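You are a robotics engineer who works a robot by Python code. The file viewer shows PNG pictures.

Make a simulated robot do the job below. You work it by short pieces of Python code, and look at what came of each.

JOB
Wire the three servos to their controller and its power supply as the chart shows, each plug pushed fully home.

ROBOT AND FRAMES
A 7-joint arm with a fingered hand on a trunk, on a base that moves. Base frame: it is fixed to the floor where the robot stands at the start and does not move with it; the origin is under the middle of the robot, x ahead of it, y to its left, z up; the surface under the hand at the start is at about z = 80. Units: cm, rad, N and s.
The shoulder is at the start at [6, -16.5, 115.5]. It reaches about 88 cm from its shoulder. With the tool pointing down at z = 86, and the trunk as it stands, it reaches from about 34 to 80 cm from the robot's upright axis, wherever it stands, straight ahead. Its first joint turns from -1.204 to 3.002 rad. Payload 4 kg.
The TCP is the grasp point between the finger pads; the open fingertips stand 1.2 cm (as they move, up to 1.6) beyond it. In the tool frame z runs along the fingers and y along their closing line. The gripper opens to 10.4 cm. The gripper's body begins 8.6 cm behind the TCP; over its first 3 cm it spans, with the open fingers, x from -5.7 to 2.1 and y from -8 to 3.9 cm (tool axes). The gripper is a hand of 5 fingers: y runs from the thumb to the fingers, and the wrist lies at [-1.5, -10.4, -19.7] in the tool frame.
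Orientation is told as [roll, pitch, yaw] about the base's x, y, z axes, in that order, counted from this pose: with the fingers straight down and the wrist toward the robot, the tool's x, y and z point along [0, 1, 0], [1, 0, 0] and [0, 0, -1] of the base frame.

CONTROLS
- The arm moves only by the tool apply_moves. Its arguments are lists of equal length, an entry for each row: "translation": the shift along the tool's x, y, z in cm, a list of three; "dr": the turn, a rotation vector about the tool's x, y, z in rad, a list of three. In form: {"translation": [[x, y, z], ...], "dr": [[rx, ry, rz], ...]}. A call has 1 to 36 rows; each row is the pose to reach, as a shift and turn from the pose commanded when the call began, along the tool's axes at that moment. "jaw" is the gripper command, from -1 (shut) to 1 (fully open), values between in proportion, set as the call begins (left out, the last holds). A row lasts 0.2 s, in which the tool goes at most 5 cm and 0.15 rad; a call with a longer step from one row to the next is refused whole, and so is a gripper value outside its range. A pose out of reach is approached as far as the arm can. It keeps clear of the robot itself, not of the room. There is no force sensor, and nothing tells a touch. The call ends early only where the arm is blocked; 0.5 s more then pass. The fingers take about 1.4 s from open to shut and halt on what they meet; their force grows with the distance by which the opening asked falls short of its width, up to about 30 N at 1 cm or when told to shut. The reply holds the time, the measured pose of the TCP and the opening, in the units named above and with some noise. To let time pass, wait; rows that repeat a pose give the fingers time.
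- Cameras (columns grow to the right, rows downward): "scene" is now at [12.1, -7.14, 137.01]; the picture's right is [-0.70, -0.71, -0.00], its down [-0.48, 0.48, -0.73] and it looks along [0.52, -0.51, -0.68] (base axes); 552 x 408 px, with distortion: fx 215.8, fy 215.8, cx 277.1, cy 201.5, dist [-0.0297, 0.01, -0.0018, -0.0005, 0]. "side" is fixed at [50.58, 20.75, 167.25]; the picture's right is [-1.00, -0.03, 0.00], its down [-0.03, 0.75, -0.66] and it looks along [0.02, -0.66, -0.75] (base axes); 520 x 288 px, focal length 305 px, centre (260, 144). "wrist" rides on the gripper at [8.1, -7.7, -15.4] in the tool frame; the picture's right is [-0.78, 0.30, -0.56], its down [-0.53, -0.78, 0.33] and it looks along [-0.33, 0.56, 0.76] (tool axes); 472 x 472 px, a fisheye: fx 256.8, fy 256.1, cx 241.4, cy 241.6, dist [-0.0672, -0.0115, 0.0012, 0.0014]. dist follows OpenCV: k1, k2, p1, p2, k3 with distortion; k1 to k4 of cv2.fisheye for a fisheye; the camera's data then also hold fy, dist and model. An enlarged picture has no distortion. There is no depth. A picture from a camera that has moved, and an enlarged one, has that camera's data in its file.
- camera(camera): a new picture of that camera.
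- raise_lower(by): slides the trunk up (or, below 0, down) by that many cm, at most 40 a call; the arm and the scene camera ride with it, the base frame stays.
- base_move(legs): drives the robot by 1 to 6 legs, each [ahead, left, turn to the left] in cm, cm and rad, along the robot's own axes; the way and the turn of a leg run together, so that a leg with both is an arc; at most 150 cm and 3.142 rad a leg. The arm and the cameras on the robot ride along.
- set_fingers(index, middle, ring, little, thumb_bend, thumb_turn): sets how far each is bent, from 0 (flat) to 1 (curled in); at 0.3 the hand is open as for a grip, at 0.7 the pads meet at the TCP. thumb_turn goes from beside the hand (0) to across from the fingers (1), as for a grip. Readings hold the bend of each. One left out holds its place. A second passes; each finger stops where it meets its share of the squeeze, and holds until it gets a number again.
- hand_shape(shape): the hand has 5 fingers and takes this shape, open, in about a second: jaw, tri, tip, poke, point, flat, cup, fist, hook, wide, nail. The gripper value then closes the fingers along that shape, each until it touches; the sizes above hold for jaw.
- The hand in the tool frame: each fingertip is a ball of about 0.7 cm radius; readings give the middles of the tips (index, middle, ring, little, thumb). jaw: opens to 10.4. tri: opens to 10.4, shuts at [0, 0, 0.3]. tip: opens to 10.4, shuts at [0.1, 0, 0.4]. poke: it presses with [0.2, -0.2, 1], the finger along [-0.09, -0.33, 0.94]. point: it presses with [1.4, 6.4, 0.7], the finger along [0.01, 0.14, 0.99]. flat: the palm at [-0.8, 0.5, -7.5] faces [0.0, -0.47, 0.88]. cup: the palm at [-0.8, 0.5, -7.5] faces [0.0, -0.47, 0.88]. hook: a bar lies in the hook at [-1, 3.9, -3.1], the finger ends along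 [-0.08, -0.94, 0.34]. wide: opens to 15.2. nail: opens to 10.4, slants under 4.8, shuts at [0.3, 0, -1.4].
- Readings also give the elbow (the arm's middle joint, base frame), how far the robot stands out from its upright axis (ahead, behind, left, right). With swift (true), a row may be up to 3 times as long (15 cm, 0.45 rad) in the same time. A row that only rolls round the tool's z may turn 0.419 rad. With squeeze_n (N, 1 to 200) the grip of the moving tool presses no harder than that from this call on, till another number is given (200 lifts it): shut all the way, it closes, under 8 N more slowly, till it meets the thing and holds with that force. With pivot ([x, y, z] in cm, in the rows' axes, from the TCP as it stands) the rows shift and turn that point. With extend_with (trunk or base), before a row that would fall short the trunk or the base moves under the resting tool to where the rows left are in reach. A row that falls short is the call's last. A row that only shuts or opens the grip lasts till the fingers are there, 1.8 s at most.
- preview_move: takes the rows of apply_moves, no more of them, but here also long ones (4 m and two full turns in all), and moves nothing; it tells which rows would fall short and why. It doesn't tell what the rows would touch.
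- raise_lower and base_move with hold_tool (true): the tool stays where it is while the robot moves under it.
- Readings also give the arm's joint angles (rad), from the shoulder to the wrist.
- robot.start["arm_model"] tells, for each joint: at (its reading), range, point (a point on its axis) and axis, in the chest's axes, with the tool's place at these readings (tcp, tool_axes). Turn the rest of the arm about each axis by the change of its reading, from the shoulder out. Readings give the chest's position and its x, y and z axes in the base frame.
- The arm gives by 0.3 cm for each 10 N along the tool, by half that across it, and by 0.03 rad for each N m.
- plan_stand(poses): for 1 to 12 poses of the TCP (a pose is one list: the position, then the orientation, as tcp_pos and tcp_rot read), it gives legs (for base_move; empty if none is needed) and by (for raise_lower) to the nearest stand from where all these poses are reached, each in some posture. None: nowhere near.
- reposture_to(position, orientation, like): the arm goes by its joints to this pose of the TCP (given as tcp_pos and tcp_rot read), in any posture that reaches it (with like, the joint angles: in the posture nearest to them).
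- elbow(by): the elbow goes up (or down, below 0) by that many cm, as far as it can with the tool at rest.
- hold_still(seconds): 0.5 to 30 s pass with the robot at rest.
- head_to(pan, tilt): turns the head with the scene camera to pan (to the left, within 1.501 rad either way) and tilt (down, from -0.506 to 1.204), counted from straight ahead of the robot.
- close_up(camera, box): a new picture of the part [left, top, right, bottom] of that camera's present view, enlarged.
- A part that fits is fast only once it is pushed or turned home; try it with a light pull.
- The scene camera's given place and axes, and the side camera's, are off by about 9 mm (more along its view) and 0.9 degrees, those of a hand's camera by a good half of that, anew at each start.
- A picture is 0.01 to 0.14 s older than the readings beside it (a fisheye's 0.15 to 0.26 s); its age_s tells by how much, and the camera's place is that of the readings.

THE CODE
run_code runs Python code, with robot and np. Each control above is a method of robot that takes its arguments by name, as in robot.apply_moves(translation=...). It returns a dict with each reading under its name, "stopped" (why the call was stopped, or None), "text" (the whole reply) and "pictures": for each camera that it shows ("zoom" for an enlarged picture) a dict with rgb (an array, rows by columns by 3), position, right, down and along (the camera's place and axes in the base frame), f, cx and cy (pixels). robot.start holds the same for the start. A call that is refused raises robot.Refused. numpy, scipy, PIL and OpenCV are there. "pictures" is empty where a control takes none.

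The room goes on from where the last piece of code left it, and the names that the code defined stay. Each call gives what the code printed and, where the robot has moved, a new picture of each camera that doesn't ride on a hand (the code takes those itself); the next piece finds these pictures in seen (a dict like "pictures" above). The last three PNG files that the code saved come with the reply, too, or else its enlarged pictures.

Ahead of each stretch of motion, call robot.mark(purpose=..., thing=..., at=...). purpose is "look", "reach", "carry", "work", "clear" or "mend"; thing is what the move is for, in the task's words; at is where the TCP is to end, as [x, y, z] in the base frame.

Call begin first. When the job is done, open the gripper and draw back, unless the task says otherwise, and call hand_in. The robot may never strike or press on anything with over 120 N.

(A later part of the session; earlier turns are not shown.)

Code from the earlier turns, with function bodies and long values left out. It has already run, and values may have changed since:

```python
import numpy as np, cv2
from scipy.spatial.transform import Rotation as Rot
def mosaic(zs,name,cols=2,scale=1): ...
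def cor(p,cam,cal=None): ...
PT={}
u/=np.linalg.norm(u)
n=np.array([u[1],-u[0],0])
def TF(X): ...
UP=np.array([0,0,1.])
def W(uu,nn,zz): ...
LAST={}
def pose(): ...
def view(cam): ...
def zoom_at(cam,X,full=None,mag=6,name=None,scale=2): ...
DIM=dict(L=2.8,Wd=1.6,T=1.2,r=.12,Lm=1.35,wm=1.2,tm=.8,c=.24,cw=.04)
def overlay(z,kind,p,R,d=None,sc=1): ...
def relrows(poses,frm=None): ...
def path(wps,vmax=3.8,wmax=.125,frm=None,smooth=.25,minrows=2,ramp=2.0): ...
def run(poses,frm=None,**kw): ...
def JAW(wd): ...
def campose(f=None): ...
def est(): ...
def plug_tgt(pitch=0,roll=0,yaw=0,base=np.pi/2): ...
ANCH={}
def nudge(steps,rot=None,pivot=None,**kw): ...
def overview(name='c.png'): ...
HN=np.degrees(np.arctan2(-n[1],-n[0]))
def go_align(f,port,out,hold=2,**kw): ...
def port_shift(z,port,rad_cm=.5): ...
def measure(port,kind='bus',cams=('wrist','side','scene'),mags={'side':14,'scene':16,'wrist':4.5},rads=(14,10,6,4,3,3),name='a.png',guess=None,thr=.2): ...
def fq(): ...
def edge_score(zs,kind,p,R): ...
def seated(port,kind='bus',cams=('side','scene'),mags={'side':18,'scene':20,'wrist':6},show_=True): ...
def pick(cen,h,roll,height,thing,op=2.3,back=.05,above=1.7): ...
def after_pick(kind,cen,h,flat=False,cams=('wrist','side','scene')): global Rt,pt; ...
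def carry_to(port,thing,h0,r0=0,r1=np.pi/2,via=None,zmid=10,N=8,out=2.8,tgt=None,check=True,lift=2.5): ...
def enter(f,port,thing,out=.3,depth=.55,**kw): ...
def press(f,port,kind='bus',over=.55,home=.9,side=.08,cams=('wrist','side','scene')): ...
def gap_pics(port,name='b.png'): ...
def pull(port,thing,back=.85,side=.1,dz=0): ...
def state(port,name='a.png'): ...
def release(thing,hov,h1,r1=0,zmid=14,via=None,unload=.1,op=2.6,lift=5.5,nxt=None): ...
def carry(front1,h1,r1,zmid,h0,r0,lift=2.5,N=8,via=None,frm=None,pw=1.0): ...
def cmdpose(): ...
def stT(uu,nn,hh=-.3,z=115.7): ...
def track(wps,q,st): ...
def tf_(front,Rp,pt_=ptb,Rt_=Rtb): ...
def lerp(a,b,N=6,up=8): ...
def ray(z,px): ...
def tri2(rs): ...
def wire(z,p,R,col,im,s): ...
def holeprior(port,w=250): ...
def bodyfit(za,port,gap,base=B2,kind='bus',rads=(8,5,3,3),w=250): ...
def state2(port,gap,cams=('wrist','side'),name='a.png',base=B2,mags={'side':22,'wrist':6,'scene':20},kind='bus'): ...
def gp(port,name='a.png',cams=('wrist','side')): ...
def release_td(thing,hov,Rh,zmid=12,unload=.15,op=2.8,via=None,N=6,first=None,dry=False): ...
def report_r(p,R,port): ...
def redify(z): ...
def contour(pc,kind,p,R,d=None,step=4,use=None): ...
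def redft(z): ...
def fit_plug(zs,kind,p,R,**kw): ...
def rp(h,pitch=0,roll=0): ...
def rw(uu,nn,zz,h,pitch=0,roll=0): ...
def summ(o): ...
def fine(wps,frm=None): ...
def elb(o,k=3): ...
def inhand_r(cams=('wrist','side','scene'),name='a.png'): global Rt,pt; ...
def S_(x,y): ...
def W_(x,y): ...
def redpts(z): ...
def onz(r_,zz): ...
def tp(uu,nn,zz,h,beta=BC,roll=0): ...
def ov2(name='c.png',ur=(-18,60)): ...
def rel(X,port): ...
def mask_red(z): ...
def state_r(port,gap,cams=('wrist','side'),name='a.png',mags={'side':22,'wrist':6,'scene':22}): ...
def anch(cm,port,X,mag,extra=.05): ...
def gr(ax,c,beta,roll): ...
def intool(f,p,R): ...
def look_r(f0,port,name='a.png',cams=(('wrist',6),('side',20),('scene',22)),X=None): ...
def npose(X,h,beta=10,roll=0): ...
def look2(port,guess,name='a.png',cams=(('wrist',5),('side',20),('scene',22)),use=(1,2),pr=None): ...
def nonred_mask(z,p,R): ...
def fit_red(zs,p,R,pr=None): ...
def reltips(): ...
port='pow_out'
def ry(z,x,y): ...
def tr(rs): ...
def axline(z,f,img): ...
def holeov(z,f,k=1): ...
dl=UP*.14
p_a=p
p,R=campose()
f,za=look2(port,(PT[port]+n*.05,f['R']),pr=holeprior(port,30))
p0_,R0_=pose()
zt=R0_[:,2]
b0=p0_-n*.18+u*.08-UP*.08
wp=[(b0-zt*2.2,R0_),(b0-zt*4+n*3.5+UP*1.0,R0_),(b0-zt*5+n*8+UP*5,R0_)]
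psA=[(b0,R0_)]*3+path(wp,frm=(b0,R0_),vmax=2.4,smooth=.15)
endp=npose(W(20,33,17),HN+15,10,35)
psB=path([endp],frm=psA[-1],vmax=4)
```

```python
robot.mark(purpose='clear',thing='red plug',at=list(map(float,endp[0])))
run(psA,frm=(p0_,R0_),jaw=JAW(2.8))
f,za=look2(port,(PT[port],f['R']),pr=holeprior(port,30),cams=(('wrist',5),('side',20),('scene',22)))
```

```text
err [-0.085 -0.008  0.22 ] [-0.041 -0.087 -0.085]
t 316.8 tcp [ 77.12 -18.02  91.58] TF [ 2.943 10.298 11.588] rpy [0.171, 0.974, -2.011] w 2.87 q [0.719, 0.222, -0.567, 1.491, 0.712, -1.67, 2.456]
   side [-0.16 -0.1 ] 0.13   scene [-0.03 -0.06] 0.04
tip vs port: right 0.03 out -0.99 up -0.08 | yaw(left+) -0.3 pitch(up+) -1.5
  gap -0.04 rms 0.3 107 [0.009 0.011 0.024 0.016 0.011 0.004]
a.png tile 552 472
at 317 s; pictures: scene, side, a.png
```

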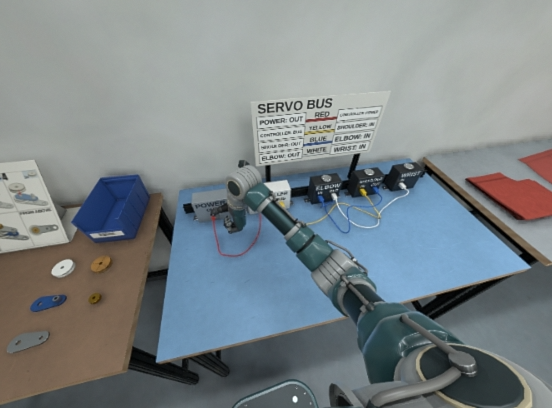

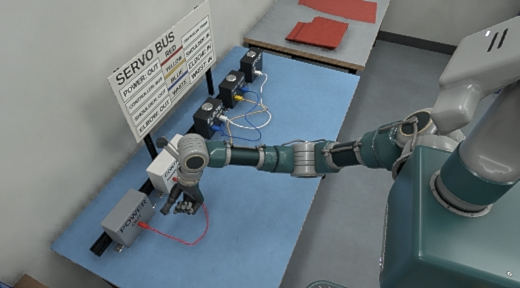

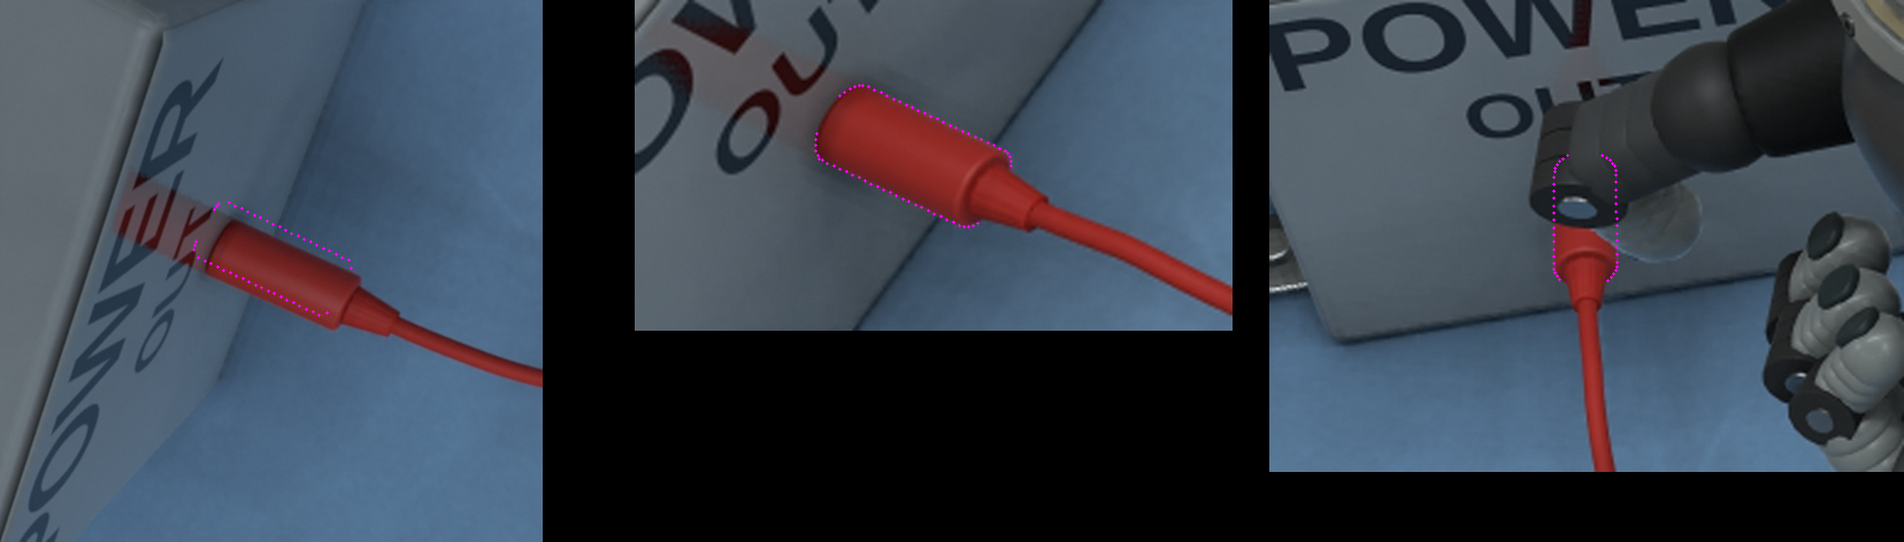

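```python
psB=path([endp],vmax=4)
run(psB,jaw=1)
names=['pow_out','con_pow','con_bus','el_in','el_out','sh_in','sh_out','wr_in']
S=[zoom_at('side',PT[k]+n*1.2,mag=14) for k in names]
C=[zoom_at('scene',PT[k]+n*1.2,mag=15) for k in names]
mosaic([z['rgb'] for z in S],'a.png',4,.9)
mosaic([z['rgb'] for z in C],'b.png',4,.85)
```

```text
err [-0.063  0.057 -0.046] [0.08  0.11  0.052]
t 319.2 tcp [ 49.61 -24.36  95.56] TF [19.23  33.357 15.568] rpy [0.172, 0.612, -1.698] w 9.51 q [0.649, 0.944, -0.799, 2.417, 1.056, -1.864, 2.662]
a.png tile 520 288
b.png tile 552 411
at 320 s; pictures: scene, side, a.png, b.png
```

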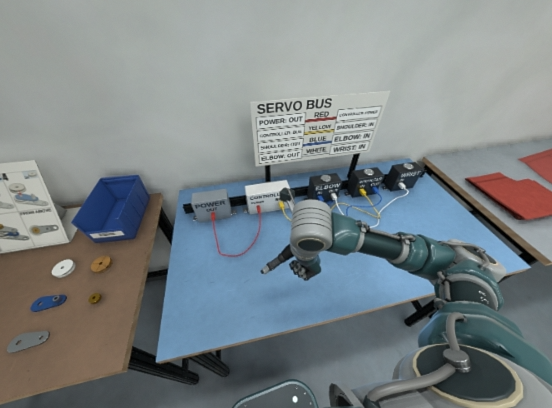

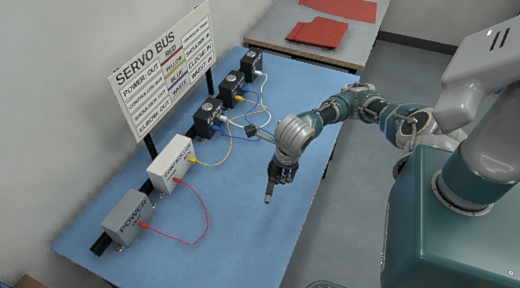

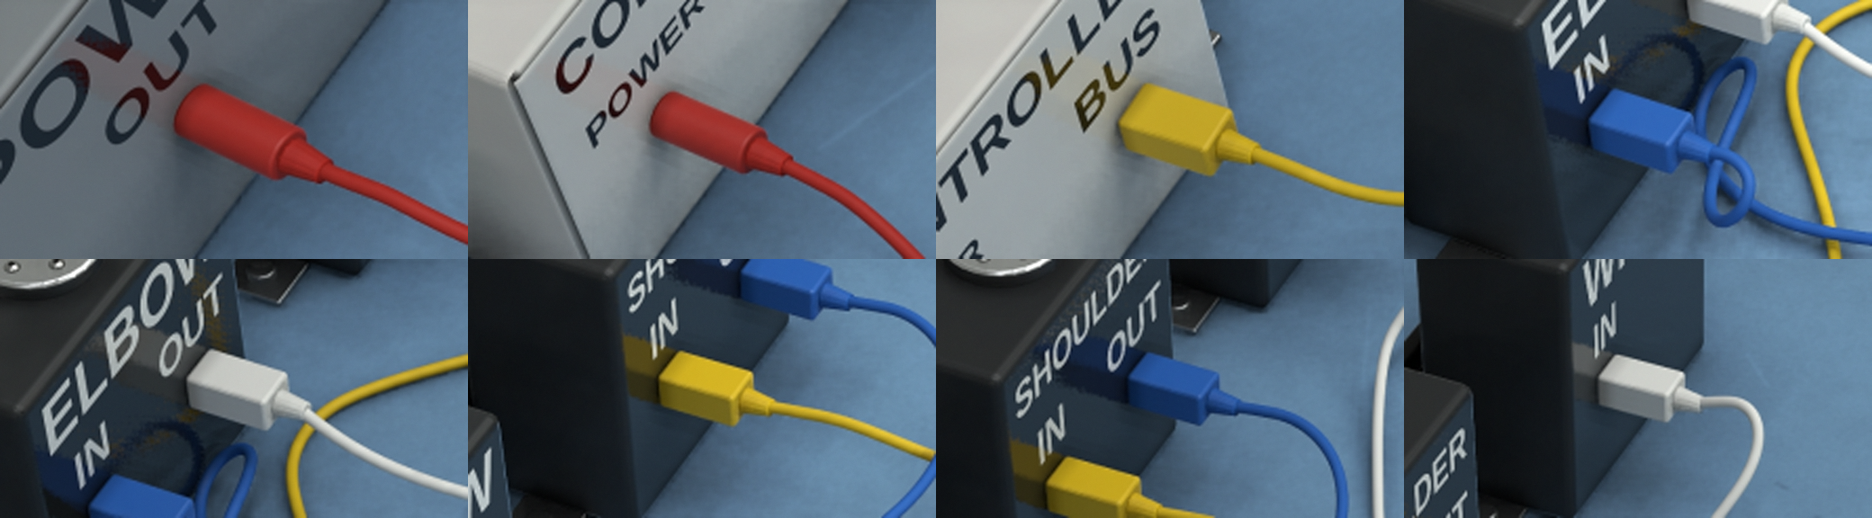

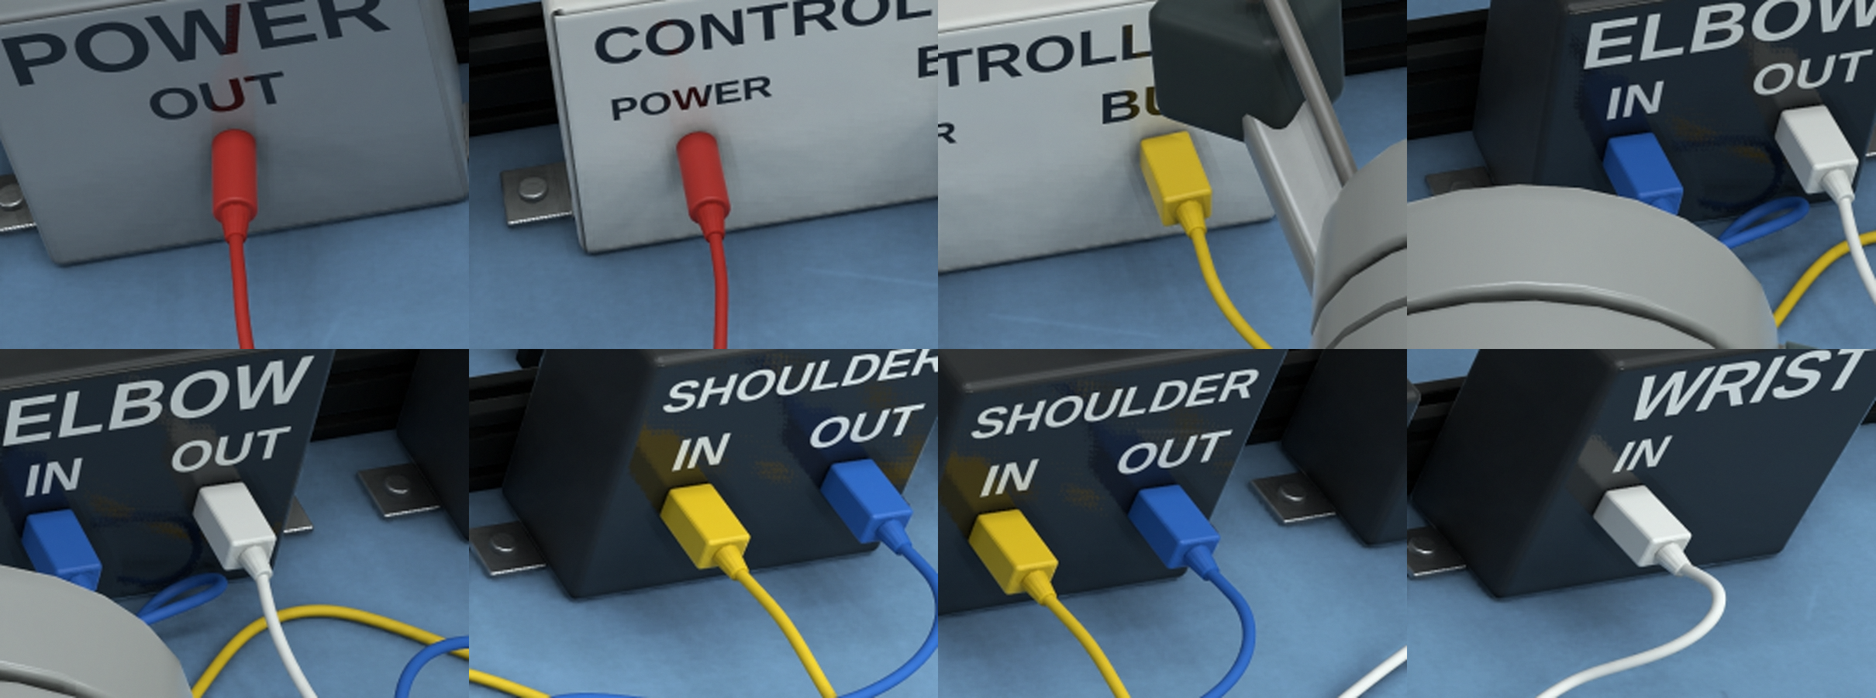

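```python
zc=robot.close_up(camera='scene',box=[240,80,400,175])['pictures']['zoom']
mosaic([zc['rgb'],robot.start['pictures']['side']['rgb'],view('side')['rgb']],'c.png',3,1.15)
```

```text
c.png tile 552 411
at 322 s; pictures: c.png
```

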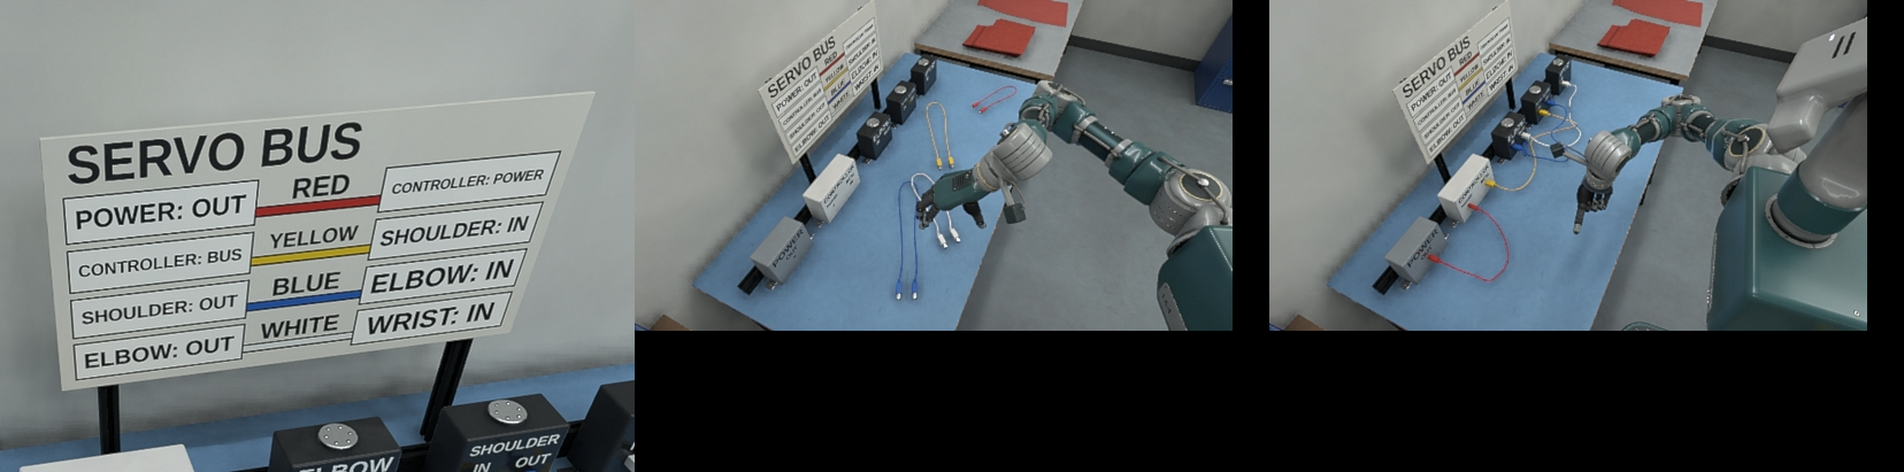

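```python
print('bus pin length',DIM['Lm'])
ims=[]
for k in ['con_bus','el_in','el_out','sh_in','sh_out','wr_in']:
    o=seated(k,cams=('side',) if k=='el_in' else ('side','scene')); ims.append(o[0])
for k in ('con_pow','pow_out'):
    f_,z_=look2(k,(PT[k],f['R']),name='t.png',pr=holeprior(k,30))
mosaic(ims,'a.png',3,1.2)
```

```text
bus pin length 1.3
con_bus depth by ('side', 'scene') + all: [0.89, 1.28, 0.94] pitch 0.4
el_in depth by ('side',) + all: [0.91, 0.91] pitch -0.8
el_out depth by ('side', 'scene') + all: [0.93, 1.36, 0.94] pitch -2.3
sh_in depth by ('side', 'scene') + all: [0.76, 1.35, 0.84] pitch -2.7
sh_out depth by ('side', 'scene') + all: [0.95, 1.45, 1.32] pitch -0.8
wr_in depth by ('side', 'scene') + all: [1.33, 0.85, 1.34] pitch -0.5
   side [-0.12 -0.11] 0.26   scene [-0.04 -0.04] 0.0
tip vs port: right 0.03 out -0.96 up -0.07 | yaw(left+) -1.0 pitch(up+) -0.8
  gap -0.01 rms 0.4 141 [0.009 0.008 0.015 0.018 0.011 0.004]
t.png tile 552 472
   side [-0.15 -0.1 ] 0.16   scene [-0.03  0.04] 0.0
tip vs port: right 0.02 out -0.98 up -0.05 | yaw(left+) -0.0 pitch(up+) -0.9
  gap -0.03 rms 0.34 149 [0.008 0.006 0.013 0.016 0.009 0.002]
t.png tile 552 472
a.png tile 520 288
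at 333 s; pictures: t.png, a.png
```

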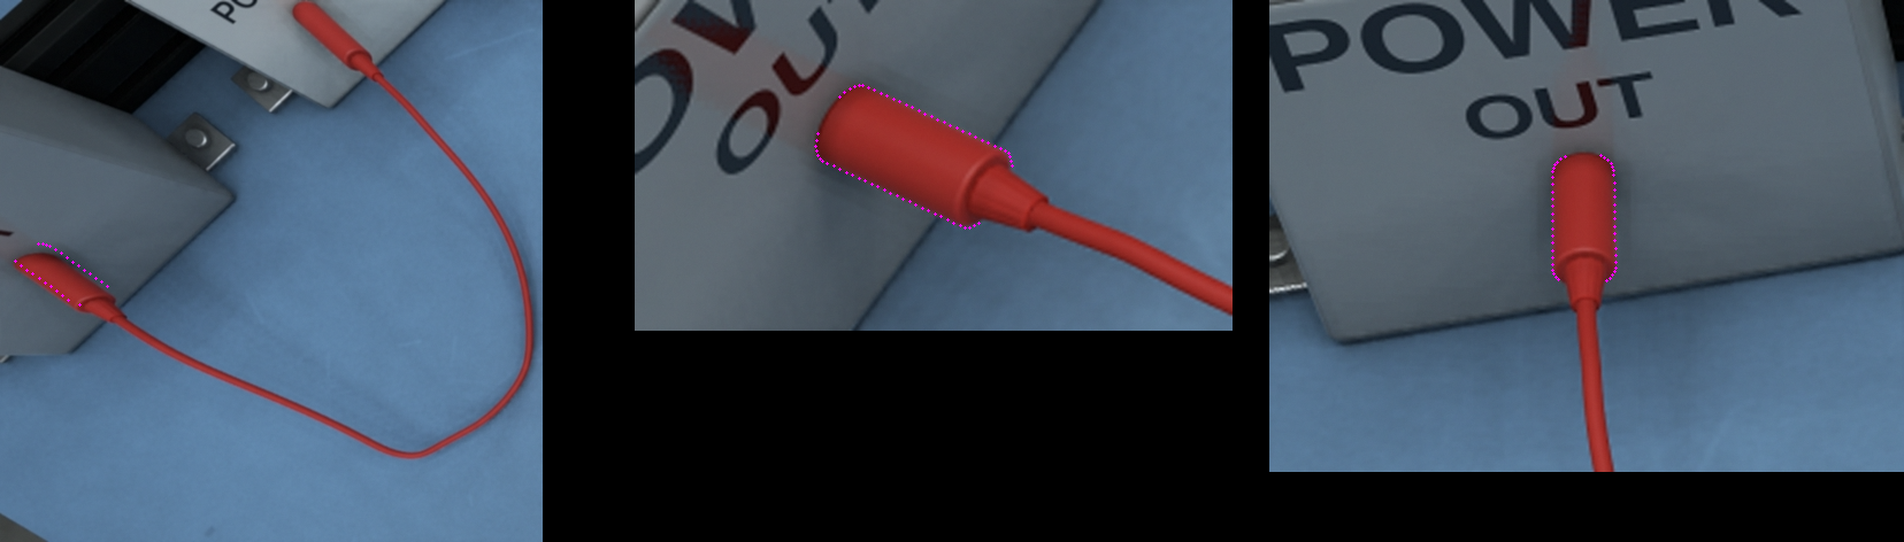

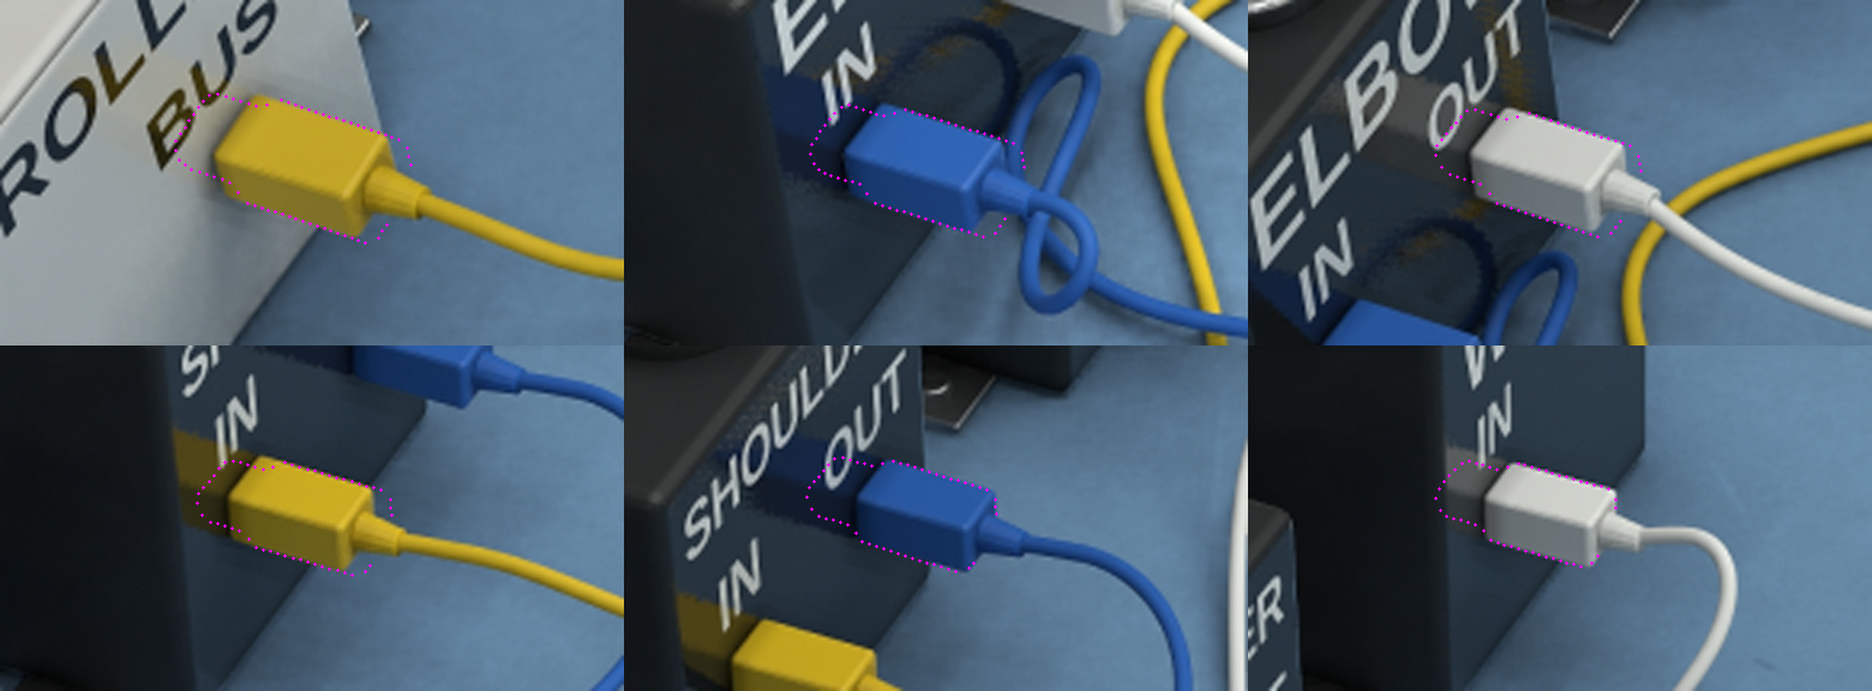

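```python
ims=[]
for k in ['con_bus','el_in','el_out','sh_in','sh_out','wr_in']:
    z=dict(zoom_at('side',PT[k]+n*1.6,mag=18)); pc=cor(z,'side'); sc=pc['f']/((PT[k]-pc['position'])@pc['along']); sh=ANCH['side',k]*sc; z['cx']+=sh[0]; z['cy']+=sh[1]
    def pr(p,R):
        m=p+R[:,0]*.7-PT[k]; e=Rot.from_matrix(R@plug_tgt().T).as_rotvec(); return [m@u*300,m[2]*300,e@u*60,e[2]*60,e@n*200]
    o=[]
    for g in (-.1,0,.12):
        ff=fit_plug([z],'bus',PT[k]+n*g,plug_tgt(),prior=pr,rads=(8,5,3,3),multi=(0,)); o.append(round(float((ff['p']-PT[k])@n),2))
    print(k,'gap',o,round(ff['rms'],2))
    ims.append(overlay(z,'bus',PT[k],plug_tgt()))
mosaic(ims,'a.png',3,1.2)
```

```text
con_bus gap [0.05, 0.05, 0.05] 0.68
el_in gap [-0.02, -0.02, -0.02] 0.63
el_out gap [-0.03, -0.03, -0.03] 0.54
sh_in gap [-0.02, -0.02, -0.02] 0.68
sh_out gap [-0.06, -0.06, -0.06] 0.59
wr_in gap [-0.03, -0.03, -0.03] 0.52
a.png tile 520 288
at 338 s; pictures: a.png
```

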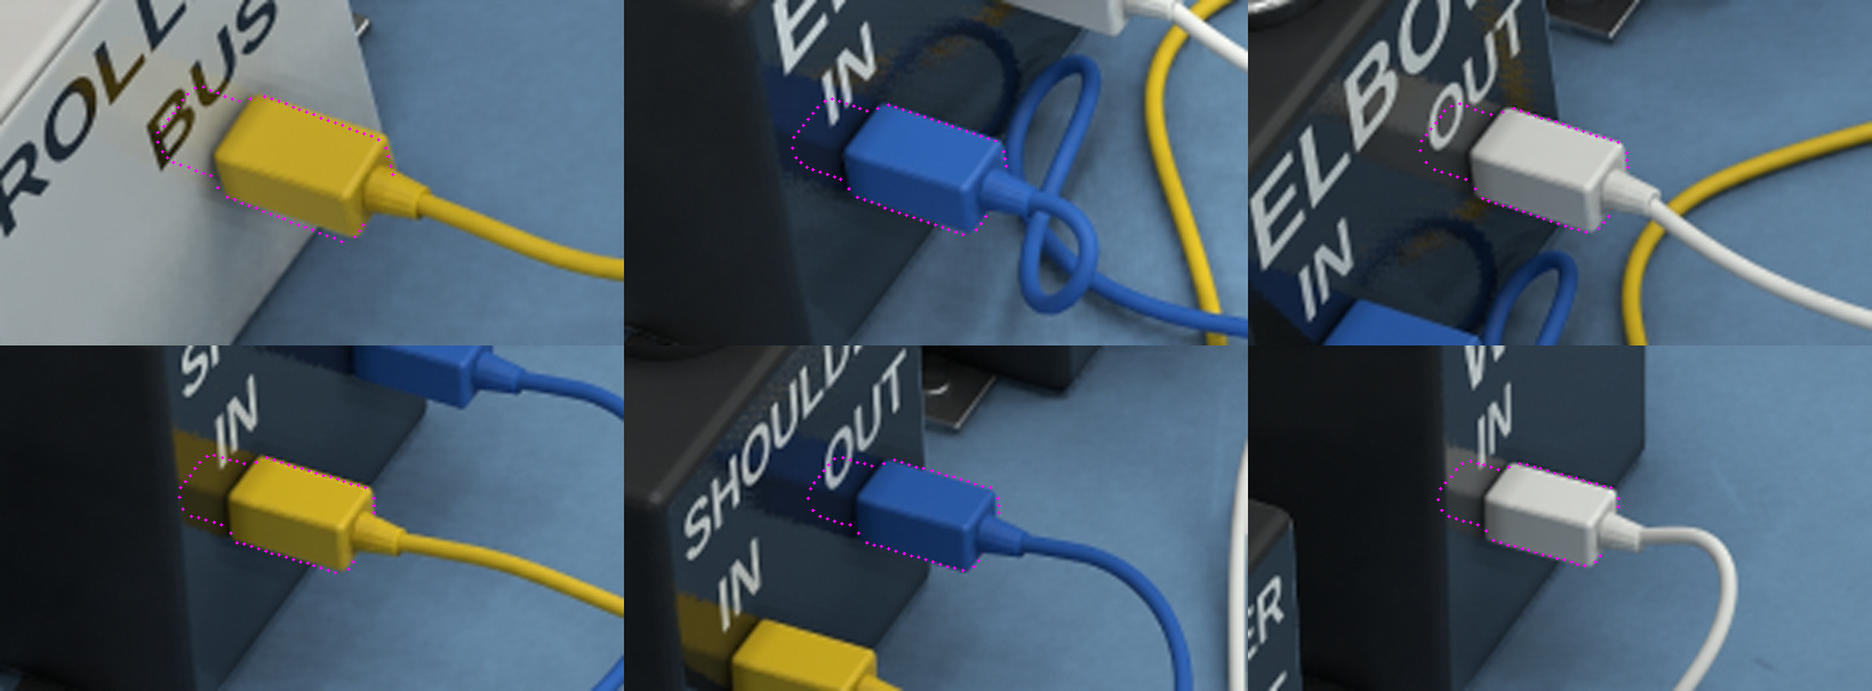

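```python
k='con_bus'; zz=[]
for cm,m in (('side',26),('scene',26),('wrist',9)):
    try:
        z=dict(zoom_at(cm,PT[k]+n*1.2,mag=m)); zz.append(z)
    except Exception as e: print(cm,e)
zs=[]
for z in zz[:2]:
    z=dict(z); pc=cor(z,z['cam']); sc=pc['f']/((PT[k]-pc['position'])@pc['along']); sh=ANCH[z['cam'],k]*sc; z['cx']+=sh[0]; z['cy']+=sh[1]; zs.append(z)
def pr(p,R):
    m=p+R[:,0]*.7-PT[k]; return [m@u*30,m[2]*30]
ff=fit_plug(zs,'bus',PT[k],plug_tgt(),prior=pr,rads=(8,5,3,3),multi=(0,)); print((ff['p']-PT[k])@np.stack([u,n,UP],1),np.degrees(Rot.from_matrix(ff['R']@plug_tgt().T).as_rotvec())@np.stack([u,n,UP],1),ff['rms'])
mosaic([z['rgb'] for z in zz],'a.png',3,1.15)
```

```text
[ 0.035  0.008 -0.046] [-1.086  1.654  2.394] 0.6247533553919651
a.png tile 552 472
at 340 s; pictures: a.png
```

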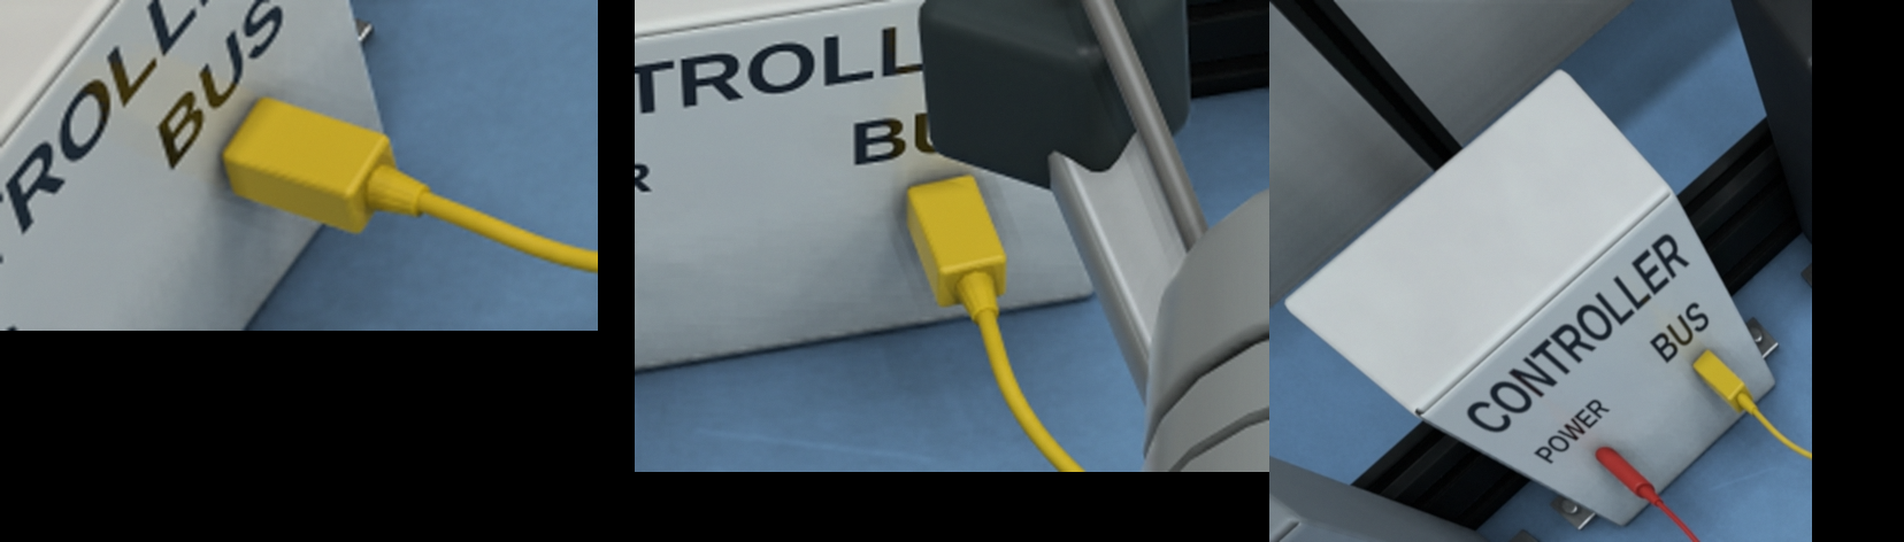

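Request:
hand_in()

```text
Handed in.
```

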